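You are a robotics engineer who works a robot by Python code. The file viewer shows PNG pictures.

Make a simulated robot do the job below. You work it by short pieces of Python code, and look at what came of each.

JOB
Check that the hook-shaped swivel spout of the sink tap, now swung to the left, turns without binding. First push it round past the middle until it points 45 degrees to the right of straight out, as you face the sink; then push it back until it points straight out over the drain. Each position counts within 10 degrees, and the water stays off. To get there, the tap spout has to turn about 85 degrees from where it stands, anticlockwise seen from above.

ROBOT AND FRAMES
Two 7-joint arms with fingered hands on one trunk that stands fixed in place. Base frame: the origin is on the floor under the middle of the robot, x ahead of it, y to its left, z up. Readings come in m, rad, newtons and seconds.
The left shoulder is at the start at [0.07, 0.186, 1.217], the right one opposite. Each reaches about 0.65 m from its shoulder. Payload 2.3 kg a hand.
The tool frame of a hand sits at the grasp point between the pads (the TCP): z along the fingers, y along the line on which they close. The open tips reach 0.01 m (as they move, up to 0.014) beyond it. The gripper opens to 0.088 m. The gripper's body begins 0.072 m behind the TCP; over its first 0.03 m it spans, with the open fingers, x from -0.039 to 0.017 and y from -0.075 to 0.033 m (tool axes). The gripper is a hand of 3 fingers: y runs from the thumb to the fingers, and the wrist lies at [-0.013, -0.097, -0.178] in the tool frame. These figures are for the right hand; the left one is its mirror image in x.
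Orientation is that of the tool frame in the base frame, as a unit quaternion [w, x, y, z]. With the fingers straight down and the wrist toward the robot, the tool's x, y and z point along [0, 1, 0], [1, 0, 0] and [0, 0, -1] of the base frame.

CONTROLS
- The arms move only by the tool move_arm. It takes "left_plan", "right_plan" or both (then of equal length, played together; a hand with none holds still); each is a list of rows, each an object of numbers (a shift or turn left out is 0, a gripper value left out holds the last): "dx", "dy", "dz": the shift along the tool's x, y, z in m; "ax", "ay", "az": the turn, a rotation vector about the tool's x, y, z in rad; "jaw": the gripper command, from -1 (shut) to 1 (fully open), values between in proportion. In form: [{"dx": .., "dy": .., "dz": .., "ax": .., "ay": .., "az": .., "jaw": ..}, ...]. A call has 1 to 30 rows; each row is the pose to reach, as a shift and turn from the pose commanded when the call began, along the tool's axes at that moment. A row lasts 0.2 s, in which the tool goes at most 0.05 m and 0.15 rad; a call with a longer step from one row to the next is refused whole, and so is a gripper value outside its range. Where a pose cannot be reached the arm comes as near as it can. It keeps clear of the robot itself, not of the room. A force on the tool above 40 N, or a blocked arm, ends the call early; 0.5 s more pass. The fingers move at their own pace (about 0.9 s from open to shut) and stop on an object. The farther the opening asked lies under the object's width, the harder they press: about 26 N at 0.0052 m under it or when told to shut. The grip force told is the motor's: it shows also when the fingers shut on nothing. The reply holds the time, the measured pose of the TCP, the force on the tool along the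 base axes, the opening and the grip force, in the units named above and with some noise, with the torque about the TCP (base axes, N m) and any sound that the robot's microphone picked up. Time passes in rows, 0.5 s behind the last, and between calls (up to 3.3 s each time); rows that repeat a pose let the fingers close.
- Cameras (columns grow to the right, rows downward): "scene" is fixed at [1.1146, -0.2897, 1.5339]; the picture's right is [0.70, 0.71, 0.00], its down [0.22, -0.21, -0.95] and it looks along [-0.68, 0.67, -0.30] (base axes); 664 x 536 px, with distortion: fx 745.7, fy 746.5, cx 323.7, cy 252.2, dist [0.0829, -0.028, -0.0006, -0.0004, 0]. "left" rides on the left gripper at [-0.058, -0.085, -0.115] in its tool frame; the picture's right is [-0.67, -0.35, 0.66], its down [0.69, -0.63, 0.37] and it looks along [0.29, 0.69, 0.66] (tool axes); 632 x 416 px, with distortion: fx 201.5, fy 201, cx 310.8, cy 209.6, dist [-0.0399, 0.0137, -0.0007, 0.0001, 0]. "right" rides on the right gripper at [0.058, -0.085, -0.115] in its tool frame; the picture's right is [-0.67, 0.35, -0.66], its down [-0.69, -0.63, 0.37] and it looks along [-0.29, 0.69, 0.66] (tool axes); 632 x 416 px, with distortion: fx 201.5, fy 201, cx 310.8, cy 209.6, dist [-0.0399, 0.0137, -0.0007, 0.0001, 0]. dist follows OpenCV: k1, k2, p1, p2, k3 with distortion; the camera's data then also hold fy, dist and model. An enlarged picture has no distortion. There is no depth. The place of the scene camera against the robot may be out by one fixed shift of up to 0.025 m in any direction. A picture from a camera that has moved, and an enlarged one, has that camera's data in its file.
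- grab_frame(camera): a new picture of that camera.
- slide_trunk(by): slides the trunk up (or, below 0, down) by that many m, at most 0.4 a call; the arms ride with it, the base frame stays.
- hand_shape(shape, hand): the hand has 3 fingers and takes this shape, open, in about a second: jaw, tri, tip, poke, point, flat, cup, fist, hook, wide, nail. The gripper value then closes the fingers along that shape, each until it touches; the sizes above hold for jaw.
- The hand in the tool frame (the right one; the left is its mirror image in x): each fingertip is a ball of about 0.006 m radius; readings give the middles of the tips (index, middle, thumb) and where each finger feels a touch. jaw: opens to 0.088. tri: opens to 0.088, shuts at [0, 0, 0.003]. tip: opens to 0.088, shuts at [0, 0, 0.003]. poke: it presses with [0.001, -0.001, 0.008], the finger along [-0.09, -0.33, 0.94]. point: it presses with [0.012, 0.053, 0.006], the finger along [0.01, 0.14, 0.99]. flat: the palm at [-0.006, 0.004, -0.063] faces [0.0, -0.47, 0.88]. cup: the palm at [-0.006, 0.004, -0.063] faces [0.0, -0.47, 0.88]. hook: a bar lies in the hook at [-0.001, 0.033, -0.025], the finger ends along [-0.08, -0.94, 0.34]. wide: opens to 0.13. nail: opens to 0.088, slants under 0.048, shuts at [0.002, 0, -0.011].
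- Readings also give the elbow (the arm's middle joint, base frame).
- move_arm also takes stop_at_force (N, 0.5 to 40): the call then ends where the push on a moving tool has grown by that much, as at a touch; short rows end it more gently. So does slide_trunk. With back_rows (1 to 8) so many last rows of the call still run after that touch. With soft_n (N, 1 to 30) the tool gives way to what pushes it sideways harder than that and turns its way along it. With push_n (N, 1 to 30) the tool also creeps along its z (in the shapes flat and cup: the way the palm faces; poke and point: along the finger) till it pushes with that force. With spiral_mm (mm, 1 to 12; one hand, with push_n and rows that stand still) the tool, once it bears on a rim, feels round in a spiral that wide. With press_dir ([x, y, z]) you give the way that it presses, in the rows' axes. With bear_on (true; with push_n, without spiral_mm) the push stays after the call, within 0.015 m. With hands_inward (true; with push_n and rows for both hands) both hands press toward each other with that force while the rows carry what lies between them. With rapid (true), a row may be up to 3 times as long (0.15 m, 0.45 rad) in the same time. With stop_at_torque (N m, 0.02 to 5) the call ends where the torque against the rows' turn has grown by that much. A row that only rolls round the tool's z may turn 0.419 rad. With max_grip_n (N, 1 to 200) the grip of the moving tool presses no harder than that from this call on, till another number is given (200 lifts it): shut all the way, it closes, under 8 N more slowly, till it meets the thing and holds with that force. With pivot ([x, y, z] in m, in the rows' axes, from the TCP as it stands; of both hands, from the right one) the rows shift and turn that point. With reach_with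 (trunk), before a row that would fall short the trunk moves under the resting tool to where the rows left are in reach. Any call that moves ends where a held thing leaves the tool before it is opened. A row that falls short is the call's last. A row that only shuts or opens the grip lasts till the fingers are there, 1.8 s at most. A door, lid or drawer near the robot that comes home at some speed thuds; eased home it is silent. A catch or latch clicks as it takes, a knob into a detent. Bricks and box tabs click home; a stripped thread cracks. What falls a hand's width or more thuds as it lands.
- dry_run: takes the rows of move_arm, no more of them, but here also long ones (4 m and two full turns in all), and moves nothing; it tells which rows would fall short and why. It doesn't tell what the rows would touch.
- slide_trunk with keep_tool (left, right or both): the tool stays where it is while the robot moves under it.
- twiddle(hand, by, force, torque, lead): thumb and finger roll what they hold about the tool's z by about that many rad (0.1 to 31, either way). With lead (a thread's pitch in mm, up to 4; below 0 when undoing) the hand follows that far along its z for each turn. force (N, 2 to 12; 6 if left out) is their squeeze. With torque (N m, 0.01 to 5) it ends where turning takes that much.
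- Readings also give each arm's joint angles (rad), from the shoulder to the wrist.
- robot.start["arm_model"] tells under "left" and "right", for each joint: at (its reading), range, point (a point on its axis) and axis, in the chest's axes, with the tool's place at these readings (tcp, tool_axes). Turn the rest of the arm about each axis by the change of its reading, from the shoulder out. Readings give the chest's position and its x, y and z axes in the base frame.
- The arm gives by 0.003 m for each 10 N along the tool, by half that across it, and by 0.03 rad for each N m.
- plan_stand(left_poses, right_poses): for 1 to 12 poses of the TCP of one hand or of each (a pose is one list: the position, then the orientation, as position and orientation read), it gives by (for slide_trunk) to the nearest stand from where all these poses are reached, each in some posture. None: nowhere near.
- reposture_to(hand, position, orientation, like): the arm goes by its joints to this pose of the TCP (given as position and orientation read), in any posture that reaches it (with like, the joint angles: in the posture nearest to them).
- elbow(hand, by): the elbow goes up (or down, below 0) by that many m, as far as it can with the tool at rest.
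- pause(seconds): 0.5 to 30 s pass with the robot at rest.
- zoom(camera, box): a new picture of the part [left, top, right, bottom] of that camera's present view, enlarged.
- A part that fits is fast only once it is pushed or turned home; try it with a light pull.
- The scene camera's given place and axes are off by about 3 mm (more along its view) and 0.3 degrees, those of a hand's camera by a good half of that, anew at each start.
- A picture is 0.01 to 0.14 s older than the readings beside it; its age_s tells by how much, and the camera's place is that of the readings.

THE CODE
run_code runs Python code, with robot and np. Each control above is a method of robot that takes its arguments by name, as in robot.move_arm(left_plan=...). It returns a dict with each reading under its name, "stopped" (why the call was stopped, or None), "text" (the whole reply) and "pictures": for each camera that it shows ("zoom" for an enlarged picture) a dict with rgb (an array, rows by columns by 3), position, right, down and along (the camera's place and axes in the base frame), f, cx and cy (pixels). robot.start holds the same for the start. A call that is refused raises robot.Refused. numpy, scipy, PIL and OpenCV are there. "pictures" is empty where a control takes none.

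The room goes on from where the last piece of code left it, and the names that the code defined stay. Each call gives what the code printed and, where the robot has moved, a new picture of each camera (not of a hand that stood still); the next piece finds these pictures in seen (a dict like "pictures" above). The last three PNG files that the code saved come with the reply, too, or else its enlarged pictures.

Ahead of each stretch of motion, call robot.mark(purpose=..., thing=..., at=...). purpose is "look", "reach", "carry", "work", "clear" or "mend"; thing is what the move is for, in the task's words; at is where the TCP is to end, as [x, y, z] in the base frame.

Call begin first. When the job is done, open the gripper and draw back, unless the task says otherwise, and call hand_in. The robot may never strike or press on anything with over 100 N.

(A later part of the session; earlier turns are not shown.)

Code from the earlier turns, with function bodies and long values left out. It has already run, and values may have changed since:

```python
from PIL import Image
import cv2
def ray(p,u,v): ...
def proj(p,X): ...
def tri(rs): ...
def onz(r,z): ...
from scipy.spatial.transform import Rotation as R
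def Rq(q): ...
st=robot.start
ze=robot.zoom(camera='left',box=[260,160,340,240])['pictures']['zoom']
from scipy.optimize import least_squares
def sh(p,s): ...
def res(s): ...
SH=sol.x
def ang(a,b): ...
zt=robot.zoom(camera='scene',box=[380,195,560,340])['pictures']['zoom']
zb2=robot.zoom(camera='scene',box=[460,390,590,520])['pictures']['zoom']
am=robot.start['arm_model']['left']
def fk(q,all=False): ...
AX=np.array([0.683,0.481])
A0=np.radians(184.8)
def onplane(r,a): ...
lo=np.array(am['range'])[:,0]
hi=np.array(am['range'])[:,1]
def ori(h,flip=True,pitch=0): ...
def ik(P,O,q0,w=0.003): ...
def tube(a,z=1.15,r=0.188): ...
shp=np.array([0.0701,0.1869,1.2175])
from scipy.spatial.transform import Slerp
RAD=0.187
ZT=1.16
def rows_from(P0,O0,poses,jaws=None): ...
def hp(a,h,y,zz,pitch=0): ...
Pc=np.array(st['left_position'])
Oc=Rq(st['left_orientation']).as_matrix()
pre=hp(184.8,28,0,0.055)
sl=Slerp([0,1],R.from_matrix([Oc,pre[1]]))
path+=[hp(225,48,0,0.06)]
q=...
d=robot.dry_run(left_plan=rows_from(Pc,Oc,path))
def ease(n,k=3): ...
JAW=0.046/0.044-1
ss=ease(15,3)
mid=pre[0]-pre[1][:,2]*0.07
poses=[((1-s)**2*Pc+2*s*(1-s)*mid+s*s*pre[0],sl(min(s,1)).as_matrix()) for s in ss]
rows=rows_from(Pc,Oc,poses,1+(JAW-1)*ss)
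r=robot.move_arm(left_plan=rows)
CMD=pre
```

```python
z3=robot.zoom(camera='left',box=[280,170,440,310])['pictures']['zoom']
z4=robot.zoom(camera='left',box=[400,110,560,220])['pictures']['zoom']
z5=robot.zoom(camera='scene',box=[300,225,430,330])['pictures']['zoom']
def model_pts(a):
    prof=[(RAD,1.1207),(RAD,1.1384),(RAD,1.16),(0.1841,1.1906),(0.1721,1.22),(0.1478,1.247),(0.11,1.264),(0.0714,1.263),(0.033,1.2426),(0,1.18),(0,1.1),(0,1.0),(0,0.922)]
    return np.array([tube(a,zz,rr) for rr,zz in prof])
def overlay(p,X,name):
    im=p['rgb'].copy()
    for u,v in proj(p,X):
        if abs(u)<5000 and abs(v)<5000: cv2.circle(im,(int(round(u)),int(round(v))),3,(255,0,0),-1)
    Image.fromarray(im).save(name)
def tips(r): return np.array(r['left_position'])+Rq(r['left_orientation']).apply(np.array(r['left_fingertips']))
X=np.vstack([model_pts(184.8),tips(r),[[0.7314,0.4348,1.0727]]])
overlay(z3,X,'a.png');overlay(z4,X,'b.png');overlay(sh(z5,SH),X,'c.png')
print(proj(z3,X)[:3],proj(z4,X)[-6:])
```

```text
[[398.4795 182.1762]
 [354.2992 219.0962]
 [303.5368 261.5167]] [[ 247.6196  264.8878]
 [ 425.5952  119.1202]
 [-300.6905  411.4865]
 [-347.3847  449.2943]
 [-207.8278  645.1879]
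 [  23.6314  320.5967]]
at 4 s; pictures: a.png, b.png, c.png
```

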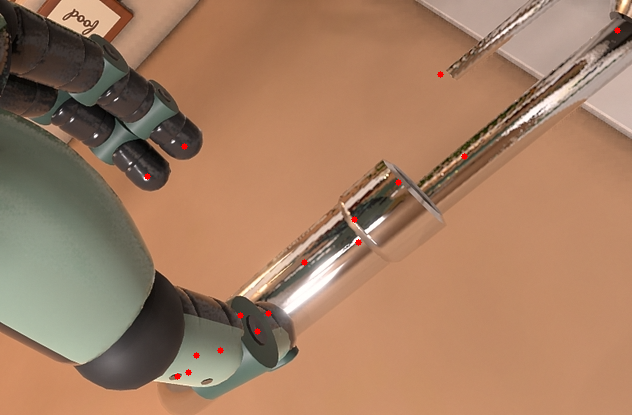

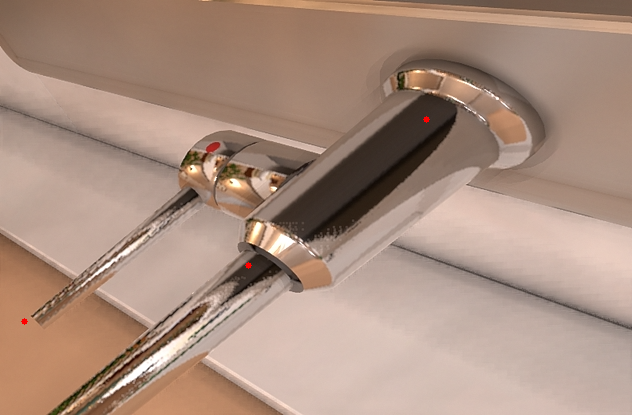

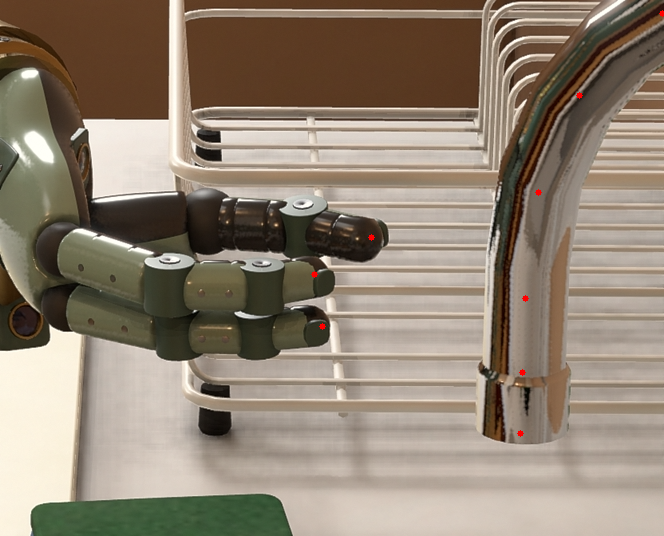

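```python
S=lambda p:sh(p,SH)
obs={'tip':[(S(z5),523,436),(z3,415,190),(ze,268,335)],
'collar':[(S(z5),523,372),(z3,367,231)],
'lever':[(S(zb2),395,82),(z4,36,320),(ze,246,54)],
'bodytop':[(S(zb2),322,188),(z4,270,268)],
'base':[(S(zb2),297,405),(z4,464,115),(ze,386,254)]}
for k,v in obs.items():
    print(k,tri([ray(*o) for o in v]))
    if len(v)==3: print('   scene+new',tri([ray(*o) for o in v[:2]]),'\n   hand only',tri([ray(*o) for o in v[1:]]))
```

```text
tip (array([0.4961, 0.468 , 1.1185]), [np.float64(0.0006485582888396573), np.float64(0.002106707864195571), np.float64(0.0020402331896134016)])
   scene+new (array([0.494 , 0.4698, 1.1182]), [np.float64(0.0003793398062523002), np.float64(0.000379339806253058)]) 
   hand only (array([0.4977, 0.4684, 1.1179]), [np.float64(0.001936615712493049), np.float64(0.0019366157124929646)])
collar (array([0.493 , 0.4701, 1.1368]), [np.float64(0.0005265665929203788), np.float64(0.0005265665929205103)])
lever (array([0.731 , 0.4369, 1.0708]), [np.float64(0.0016450012506601791), np.float64(0.003044694102598608), np.float64(0.002655572117512488)])
   scene+new (array([0.7282, 0.4394, 1.0694]), [np.float64(0.0009081691368887641), np.float64(0.0009081691368888188)]) 
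   hand only (array([0.7409, 0.4377, 1.0672]), [np.float64(0.0006255783319163402), np.float64(0.0006255783319166114)])
bodytop (array([0.6825, 0.4874, 0.9959]), [np.float64(1.3014352243276394e-05), np.float64(1.3014352243336913e-05)])
base (array([0.6829, 0.4859, 0.9172]), [np.float64(0.001458157323108114), np.float64(0.0038739840881275153), np.float64(0.004061639286196852)])
   scene+new (array([0.68  , 0.4885, 0.9155]), [np.float64(0.00013457678911685616), np.float64(0.00013457678911661853)]) 
   hand only (array([0.7004, 0.4896, 0.9049]), [np.float64(0.0003086367652674718), np.float64(0.0003086367652673857)])
at 4 s; pictures: none, as the robot has not moved
```

```python
AX=np.array([0.682,0.486]);RAD=0.188;ZT=1.158
def lerp(A,B,ss):
    s_=Slerp([0,1],R.from_matrix([A[1],B[1]]));return [(A[0]+(B[0]-A[0])*s,s_(min(s,1)).as_matrix()) for s in ss]
ins=hp(185,28,-0.002,-0.014)
robot.mark(purpose='reach',thing='tap spout',at=[float(x) for x in ins[0]])
r=robot.move_arm(left_plan=rows_from(*CMD,lerp(CMD,ins,ease(6,2))));print(r['text']);CMD=ins;print(ins[0])
z3=robot.zoom(camera='left',box=[230,150,390,310])['pictures']['zoom']
z5=robot.zoom(camera='scene',box=[330,225,460,330])['pictures']['zoom']
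X=np.vstack([model_pts(185),tips(r)])
overlay(z3,X,'a.png');overlay(sh(z5,SH),X,'c.png')
```

```text
clock: 5.6
left_position: [0.5071, 0.4765, 1.158]
left_orientation: [-0.171, 0.687, 0.172, 0.685]
left_ft_force: [0.3, -0.4, -0.2]
left_moment: [0.02, 0.0, 0.0]
left_finger_gap: 0.0471
left_finger_force: 0.1
left_shape: jaw
left_fingertips: [[-0.0052, 0.0289, 0.0047], [0.0092, 0.0286, 0.0023], [0.0004, -0.0301, 0.0033]]
left_joint angles: [2.058, 0.494, -0.853, 1.342, -0.791, 1.524, -0.689]
left_elbow: [0.2483, 0.3109, 1.296]
right_position: [0.3459, -0.255, 1.3491]
right_orientation: [-0.001, 0.707, 0.708, -0.001]
right_ft_force: [0.6, -0.5, -0.6]
right_moment: [0.01, 0.02, -0.01]
right_finger_gap: 0.0876
right_finger_force: 0.1
right_shape: jaw
right_fingertips: [[0.0048, 0.0493, 0.0022], [-0.0086, 0.0494, 0.0029], [-0.0002, -0.0501, 0.0011]]
right_joint angles: [2.731, 0.902, 1.417, 1.414, 1.848, 1.864, -2.611]
right_elbow: [0.1379, -0.3523, 1.363]
left joints allow a turn about the tool's z of: [6.283, -5.76]
trunk travel left (down, up): [-0.775, 0.065]
chest position: [0.0057, 0.0014, 1.2176]
chest axes: [[1.0, 0.0, -0.0042], [0.0, 1.0, -0.0008], [0.0042, 0.0008, 1.0]]
[0.508  0.4744 1.158 ]
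at 6 s; pictures: scene, left, a.png, c.png
```

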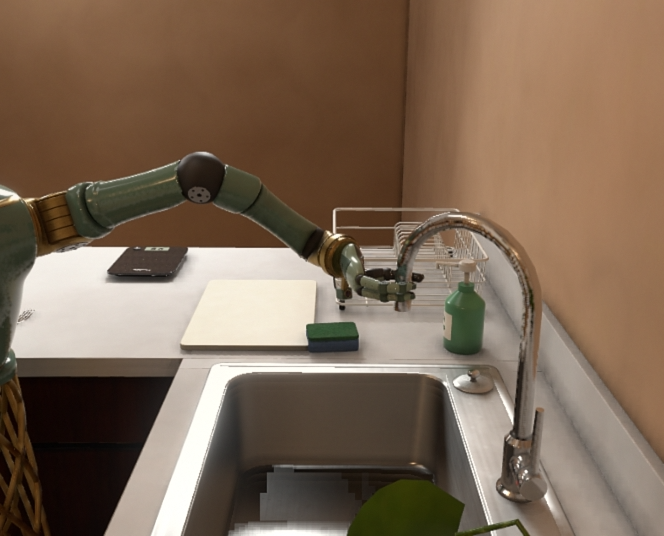

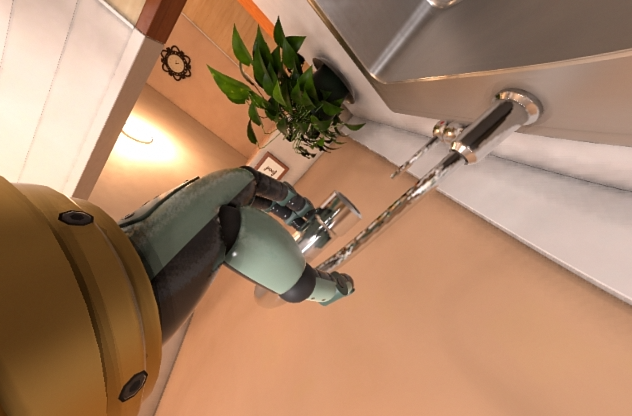

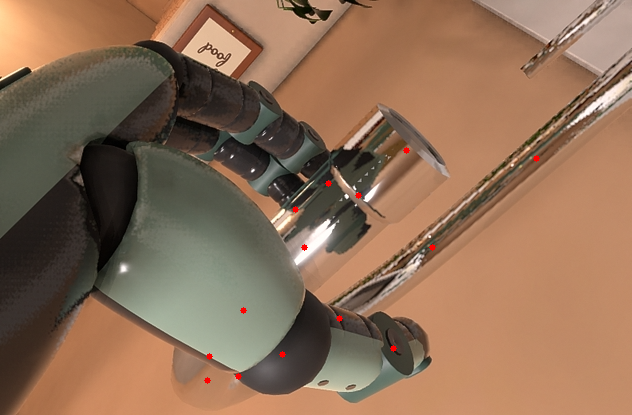

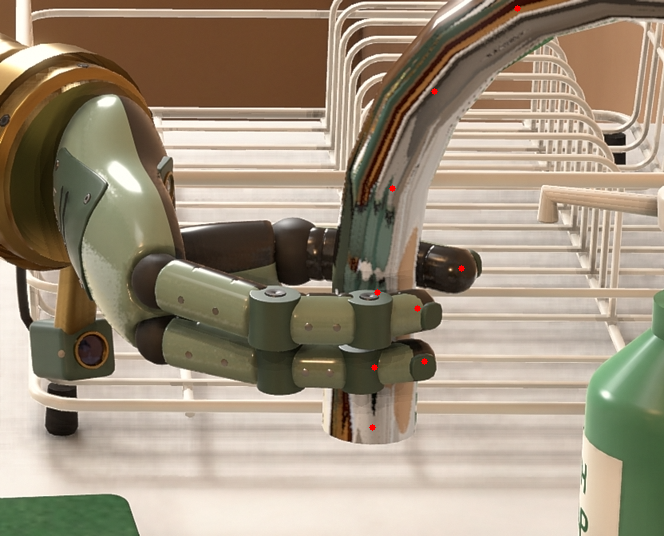

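```python
for h in (38,42,45):
  for zz in (-0.007,-0.010):
    P,O=hp(270,h,-0.0135,zz);W=P+O@np.array([0.013,-0.097,-0.178]);print(h,zz,P,np.linalg.norm(W-shp-[0.002,0.001,0]).round(4))
ss=ease(28,3)
def fwd(s):
    y=-0.002+(-0.0135+0.002)*min(1,s/0.05)
    u=max(0,(s-0.02)/0.98)
    return hp(185+85*u,28+14*u,y,-0.014+0.006*u)
push1=[fwd(s) for s in ss]
print(np.array([np.linalg.norm(b[0]-a[0]) for a,b in zip([CMD]+push1,push1)]))
print(robot.dry_run(left_plan=rows_from(*CMD,push1))['text'])
```

```text
38 -0.007 [0.6958 0.2917 1.158 ] 0.4321
38 -0.01 [0.6982 0.2935 1.158 ] 0.4347
42 -0.007 [0.6962 0.2927 1.158 ] 0.4333
42 -0.01 [0.6985 0.2947 1.158 ] 0.4358
45 -0.007 [0.6965 0.2934 1.158 ] 0.4351
45 -0.01 [0.6986 0.2955 1.158 ] 0.4375
[0.0029 0.0109 0.0134 0.0109 0.0108 0.0108 0.0108 0.0108 0.0108 0.0108
 0.0108 0.0108 0.0108 0.0108 0.0108 0.0108 0.0108 0.0108 0.0108 0.0108
 0.0108 0.0108 0.0108 0.0108 0.0108 0.0108 0.0072 0.0036]
every row is in reach
left fingertips at the last pose, as now bent (base frame): [[0.719, 0.275, 1.152], [0.718, 0.274, 1.166], [0.679, 0.318, 1.157]]
at 6 s; pictures: scene
```

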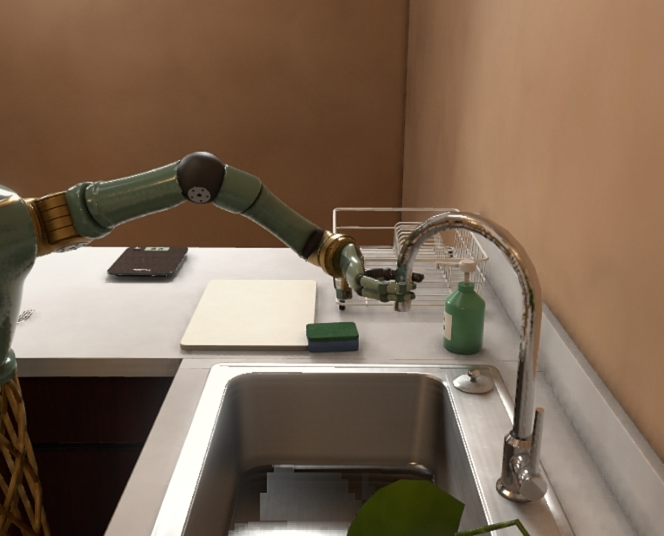

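```python
robot.mark(purpose='work',thing='tap spout: push round to 45 degrees right',at=[float(x) for x in push1[-1][0]])
r=robot.move_arm(left_plan=rows_from(*CMD,push1),stop_at_force=15);print(r['text']);print(r['stopped'],push1[-1][0])
if r['stopped'] is None: CMD=push1[-1]
z3=robot.zoom(camera='left',box=[230,150,390,310])['pictures']['zoom']
z5=robot.zoom(camera='scene',box=[290,200,590,440])['pictures']['zoom']
X=np.vstack([model_pts(270),tips(r)])
overlay(z3,X,'a.png');overlay(sh(z5,SH),X,'c.png')
```

```text
clock: 17.7
left_position: [0.6981, 0.292, 1.1579]
left_orientation: [-0.254, 0.662, 0.253, 0.658]
left_ft_force: [-0.2, 0.5, 0.6]
left_moment: [0.01, -0.02, -0.01]
left_finger_gap: 0.0467
left_finger_force: 0.0
left_shape: jaw
left_fingertips: [[-0.0052, 0.0289, 0.0047], [0.0092, 0.0286, 0.0023], [0.0004, -0.0301, 0.0033]]
left_touch: [-, -, [-0.0005, -0.0281, -0.015]]
left_joint angles: [1.735, -0.007, -0.508, 0.635, 0.003, 0.445, -1.07]
left_elbow: [0.2996, 0.1943, 1.2329]
right_position: [0.3471, -0.2584, 1.348]
right_orientation: [-0.002, 0.707, 0.708, -0.001]
right_ft_force: [-1.0, 0.5, -0.7]
right_moment: [0.01, -0.02, -0.03]
right_finger_gap: 0.0876
right_finger_force: 0.2
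right_shape: jaw
right_fingertips: [[0.0048, 0.0493, 0.0022], [-0.0086, 0.0494, 0.0029], [-0.0002, -0.0501, 0.0011]]
right_joint angles: [2.733, 0.902, 1.417, 1.417, 1.85, 1.868, -2.609]
right_elbow: [0.1365, -0.3525, 1.3632]
left joints allow a turn about the tool's z of: [0.175, -0.349]
trunk travel left (down, up): [-0.775, 0.065]
chest position: [0.0065, 0.0003, 1.2176]
chest axes: [[1.0, 0.0, -0.0051], [0.0, 1.0, 0.0005], [0.0051, -0.0005, 1.0]]
None [0.697  0.2933 1.158 ]
at 18 s; pictures: scene, left, a.png, c.png
```

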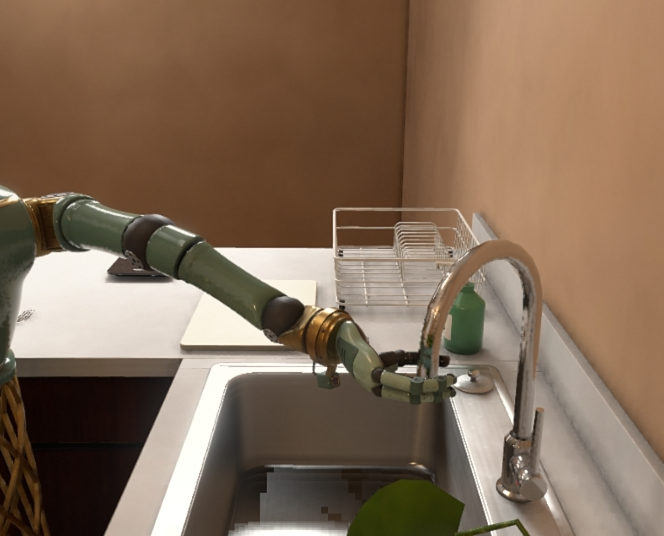

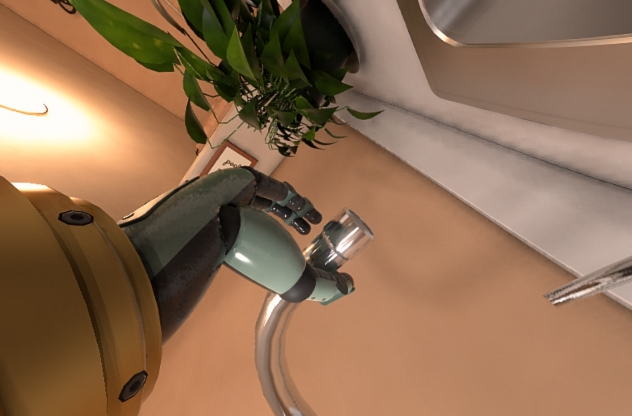

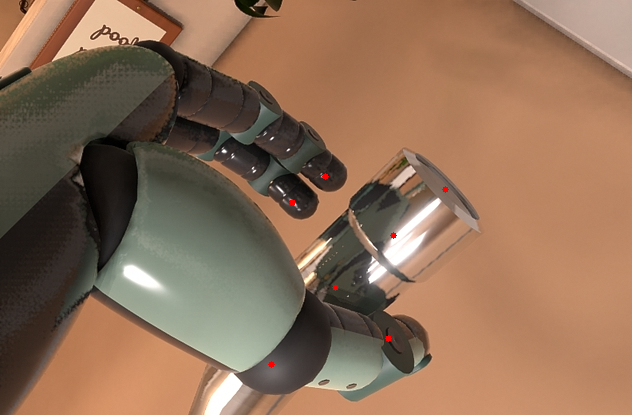

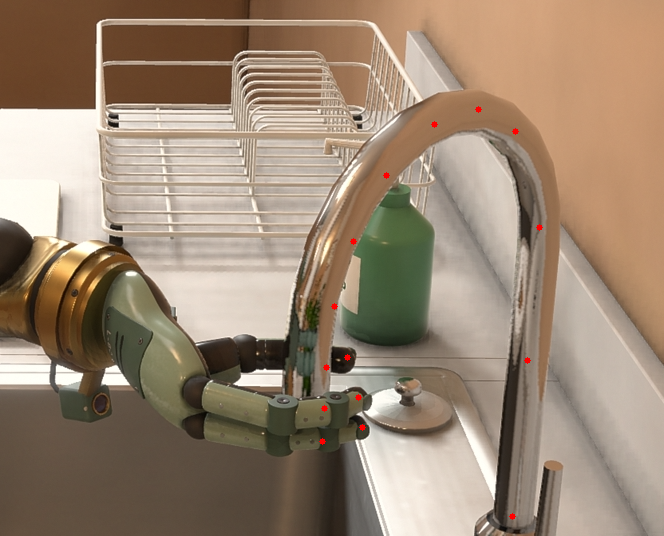

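```python
def angle_of(X): d=X[:2]-AX;return np.degrees(np.arctan2(d[1],d[0]))%360,np.linalg.norm(d)
X1,e=tri([ray(S(z5),307,375),ray(z3,335,289)]);print(X1,e,angle_of(X1))
for a in range(260,273,2): print(a,proj(S(z5),tube(a,1.155,RAD)),proj(z3,tube(a,1.1185,RAD)))
Pm=np.array(r['left_position']);Om=Rq(r['left_orientation']).as_matrix()
c=Pm+Om@np.array([0,-0.0281+0.011,-0.015+0.002]);print('from touch',c,angle_of(c))
```

```text
[0.6717 0.2965 1.1542] [np.float64(0.0011929724310518037), np.float64(0.00119297243105173)] (np.float64(266.8969163472244), np.float64(0.1898236648218453))
260 [[275.8352 353.6155]] [[462.1016 229.9375]]
262 [[284.909  358.4268]] [[457.7245 216.5209]]
264 [[294.4427 363.174 ]] [[454.6495 205.4407]]
266 [[304.4284 367.8479]] [[452.6629 196.321 ]]
268 [[314.8566 372.4388]] [[451.5942 188.8614]]
270 [[325.7169 376.9371]] [[451.3063 182.8192]]
272 [[336.997  381.3333]] [[451.6874 177.9963]]
from touch [0.677 0.296 1.158] (np.float64(268.491276020845), np.float64(0.1900651148169438))
at 18 s; pictures: none, as the robot has not moved
```

```python
t0=CMD[1].T@(tube(267.5,ZT,RAD)-CMD[0]);print(t0)
def back(s):
    s0=0.17
    w=min(1,s/s0);u=max(0,(s-s0+0.02)/(1-s0+0.02))
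    y=t0[1]+(0.0145-t0[1])*w-0.0015*u
    zz=t0[2]+(-0.016-t0[2])*w+0.008*u
    return hp(267.5+(225.2-267.5)*u,42+8*w-3*u,y,zz)
push2=[back(s) for s in ease(20,2)]
print(np.array([np.linalg.norm(b[0]-a[0]) for a,b in zip([CMD]+push2,push2)]))
d=robot.dry_run(left_plan=rows_from(*CMD,push2));print(d['text'])
assert 'every row is in reach' in d['text']
robot.mark(purpose='work',thing='tap spout: push back to straight out over the drain',at=[float(x) for x in push2[-1][0]])
r=robot.move_arm(left_plan=rows_from(*CMD,push2),stop_at_force=15);print(r['text']);print(r['stopped'],push2[-1][0])
if r['stopped'] is None: CMD=push2[-1]
z3=robot.zoom(camera='left',box=[230,150,390,310])['pictures']['zoom']
z5=robot.zoom(camera='scene',box=[290,200,590,440])['pictures']['zoom']
X=np.vstack([model_pts(225),tips(r)])
overlay(z3,X,'a.png');overlay(sh(z5,SH),X,'c.png')
```

```text
[ 0.     -0.0191 -0.014 ]
[0.0056 0.0111 0.0111 0.0129 0.0087 0.0087 0.0087 0.0087 0.0087 0.0087
 0.0086 0.0086 0.0086 0.0086 0.0086 0.0085 0.0085 0.0085 0.0085 0.0042]
every row is in reach
left fingertips at the last pose, as now bent (base frame): [[0.569, 0.351, 1.153], [0.568, 0.35, 1.167], [0.525, 0.39, 1.158]]
clock: 25.2
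left_position: [0.5462, 0.3665, 1.1574]
left_orientation: [-0.283, 0.648, 0.282, 0.648]
left_ft_force: [0.1, -0.2, -0.5]
left_moment: [0.02, -0.01, 0.01]
left_finger_gap: 0.0461
left_finger_force: 0.1
left_shape: jaw
left_fingertips: [[-0.006, 0.0292, 0.003], [0.0092, 0.0286, 0.0023], [0.0012, -0.0299, 0.0027]]
left_touch: [[-0.0055, 0.0256, -0.0029], -, -]
left_joint angles: [2.15, -0.082, -0.613, 1.827, -0.117, 1.211, -0.981]
left_elbow: [0.2724, 0.1806, 1.3298]
right_position: [0.3471, -0.2587, 1.3479]
right_orientation: [-0.002, 0.707, 0.708, -0.001]
right_ft_force: [0.1, 0.2, -0.5]
right_moment: [0.02, 0.04, 0.0]
right_finger_gap: 0.0876
right_finger_force: 0.0
right_shape: jaw
right_fingertips: [[0.0048, 0.0493, 0.0022], [-0.0086, 0.0494, 0.0029], [-0.0002, -0.0501, 0.0011]]
right_joint angles: [2.733, 0.902, 1.417, 1.415, 1.848, 1.866, -2.609]
right_elbow: [0.1358, -0.348, 1.3622]
left joints allow a turn about the tool's z of: [4.189, -6.109]
trunk travel left (down, up): [-0.775, 0.065]
chest position: [0.0061, -0.0001, 1.2176]
chest axes: [[1.0, 0.0, -0.0047], [0.0, 1.0, 0.0008], [0.0047, -0.0008, 1.0]]
None [0.5455 0.3673 1.158 ]
at 25 s; pictures: scene, left, a.png, c.png
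```

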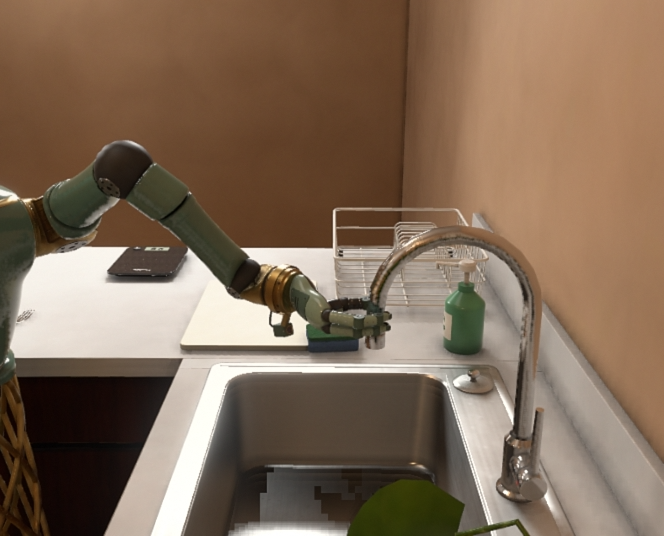

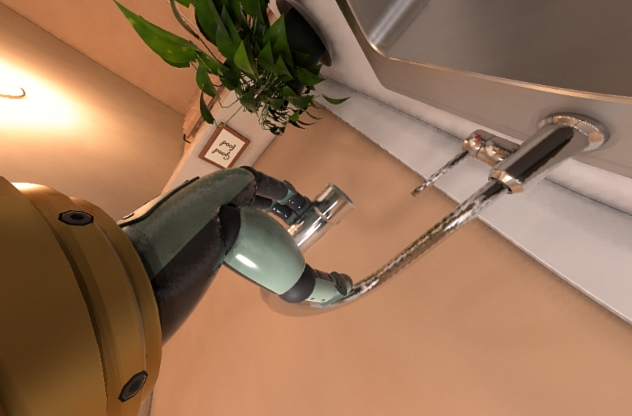

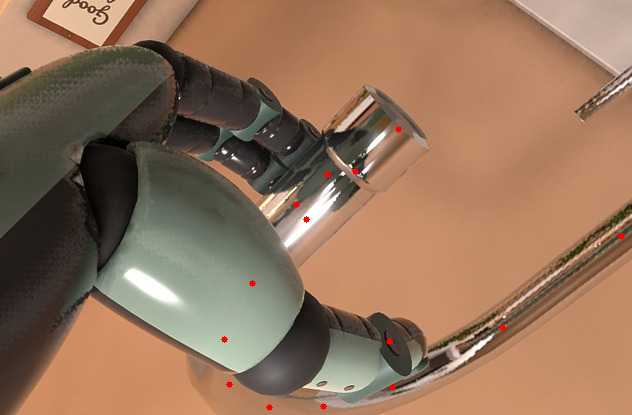

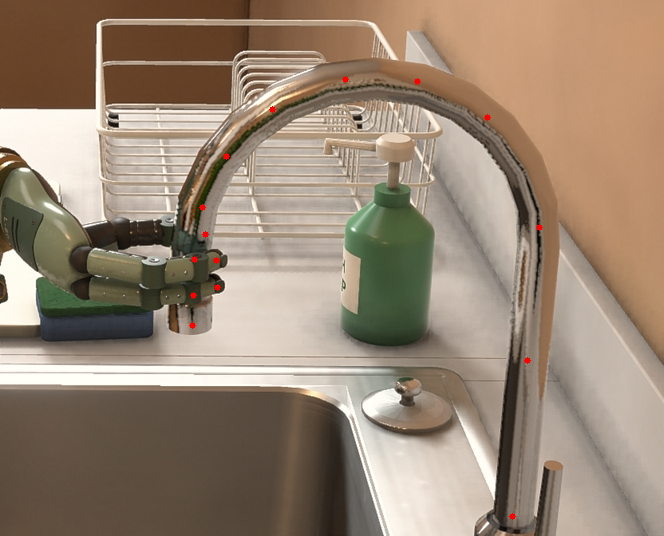

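```python
X2,e=tri([ray(S(z5),190,329),ray(z3,397,118)]);print(X2,e,angle_of(X2))
ss=ease(9,3)
P0,O0=CMD
poses=[(P0+O0@np.array([0,0.012*min(1,s/0.15),0])-O0[:,2]*0.12*s+np.array([0,0,0.02])*s*s,O0) for s in ss]
robot.mark(purpose='clear',thing='tap spout',at=[float(x) for x in poses[-1][0]])
r=robot.move_arm(left_plan=rows_from(*CMD,poses,np.minimum(1,JAW+(1-JAW)*np.arange(1,10)/4)));print(r['text']);CMD=poses[-1]
z3=robot.zoom(camera='left',box=[300,80,600,330])['pictures']['zoom']
z5=robot.zoom(camera='scene',box=[300,210,620,530])['pictures']['zoom']
X=np.vstack([model_pts(225),[[0.729,0.439,1.070]]])
overlay(z3,X,'a.png');overlay(sh(z5,SH),X,'c.png')
```

```text
[0.5495 0.3507 1.1188] [np.float64(6.204805585873022e-05), np.float64(6.204805585894609e-05)] (np.float64(225.59426396572493), np.float64(0.189387550293818))
clock: 28.0
left_position: [0.4721, 0.2725, 1.1781]
left_orientation: [-0.283, 0.649, 0.282, 0.647]
left_ft_force: [-0.3, 1.0, -0.1]
left_moment: [0.02, -0.02, 0.0]
left_finger_gap: 0.0789
left_finger_force: 0.0
left_shape: jaw
left_fingertips: [[-0.0049, 0.049, 0.0018], [0.0093, 0.05, 0.0042], [0.0002, -0.05, 0.0002]]
left_joint angles: [2.525, -0.166, -0.211, 2.37, 0.096, 1.367, -1.333]
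left_elbow: [0.2174, 0.1529, 1.391]
right_position: [0.3467, -0.2574, 1.3472]
right_orientation: [-0.002, 0.707, 0.708, -0.001]
right_ft_force: [-0.9, 0.3, -0.8]
right_moment: [0.0, -0.01, 0.01]
right_finger_gap: 0.0876
right_finger_force: 0.1
right_shape: jaw
right_fingertips: [[0.0048, 0.0493, 0.0022], [-0.0086, 0.0494, 0.0029], [-0.0002, -0.0501, 0.0011]]
right_joint angles: [2.73, 0.901, 1.415, 1.414, 1.848, 1.862, -2.611]
right_elbow: [0.1358, -0.348, 1.3622]
left joints allow a turn about the tool's z of: [0.349, -5.934]
trunk travel left (down, up): [-0.775, 0.065]
chest position: [0.0042, -0.0021, 1.2178]
chest axes: [[1.0, 0.0, -0.0038], [0.0, 1.0, 0.0013], [0.0038, -0.0013, 1.0]]
at 28 s; pictures: scene, left, a.png, c.png
```

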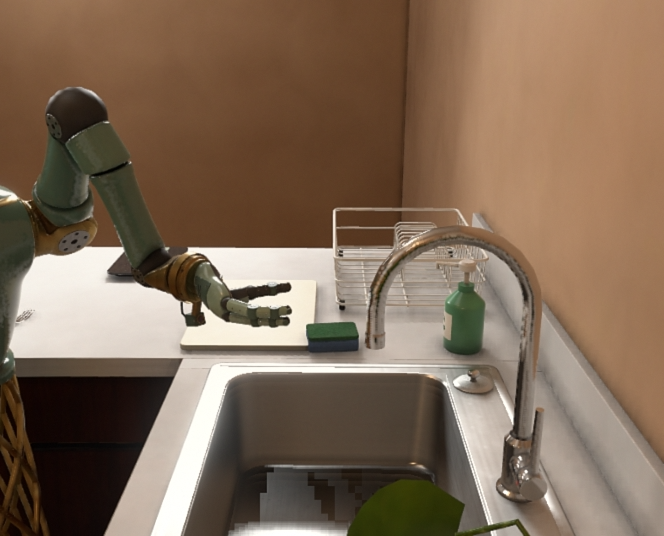

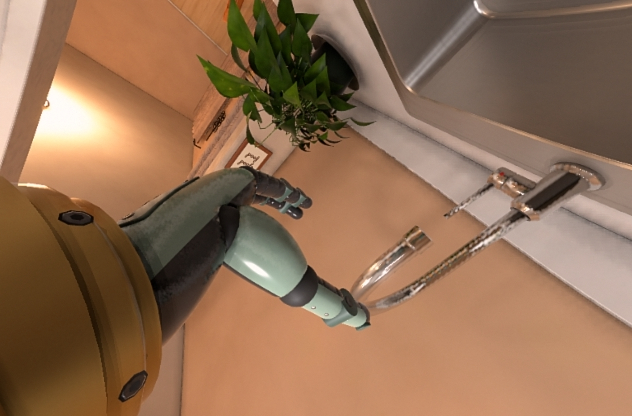

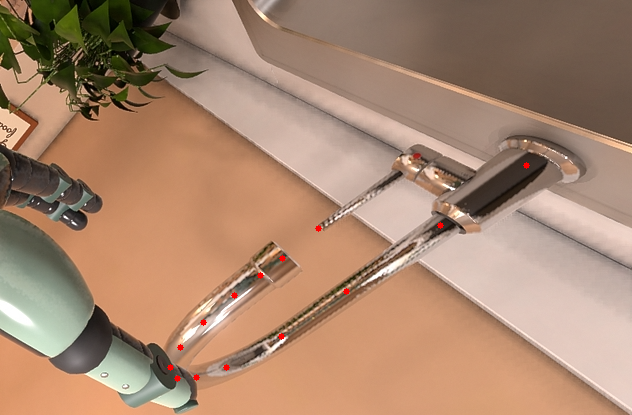

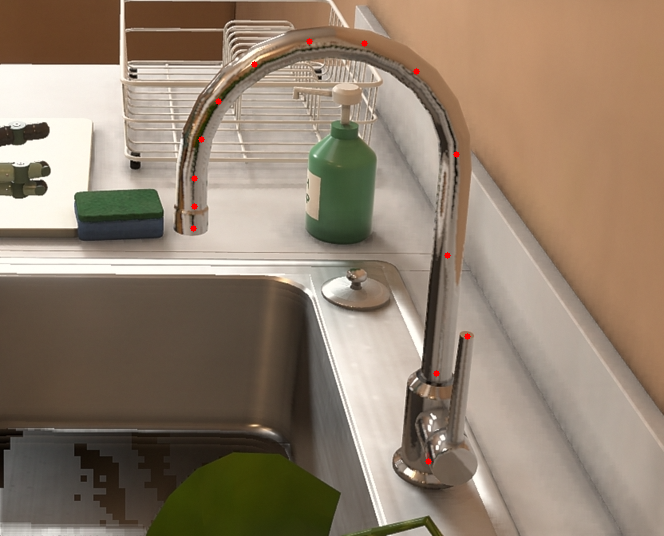

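Request:
hand_in()

```text
Handed in.
```

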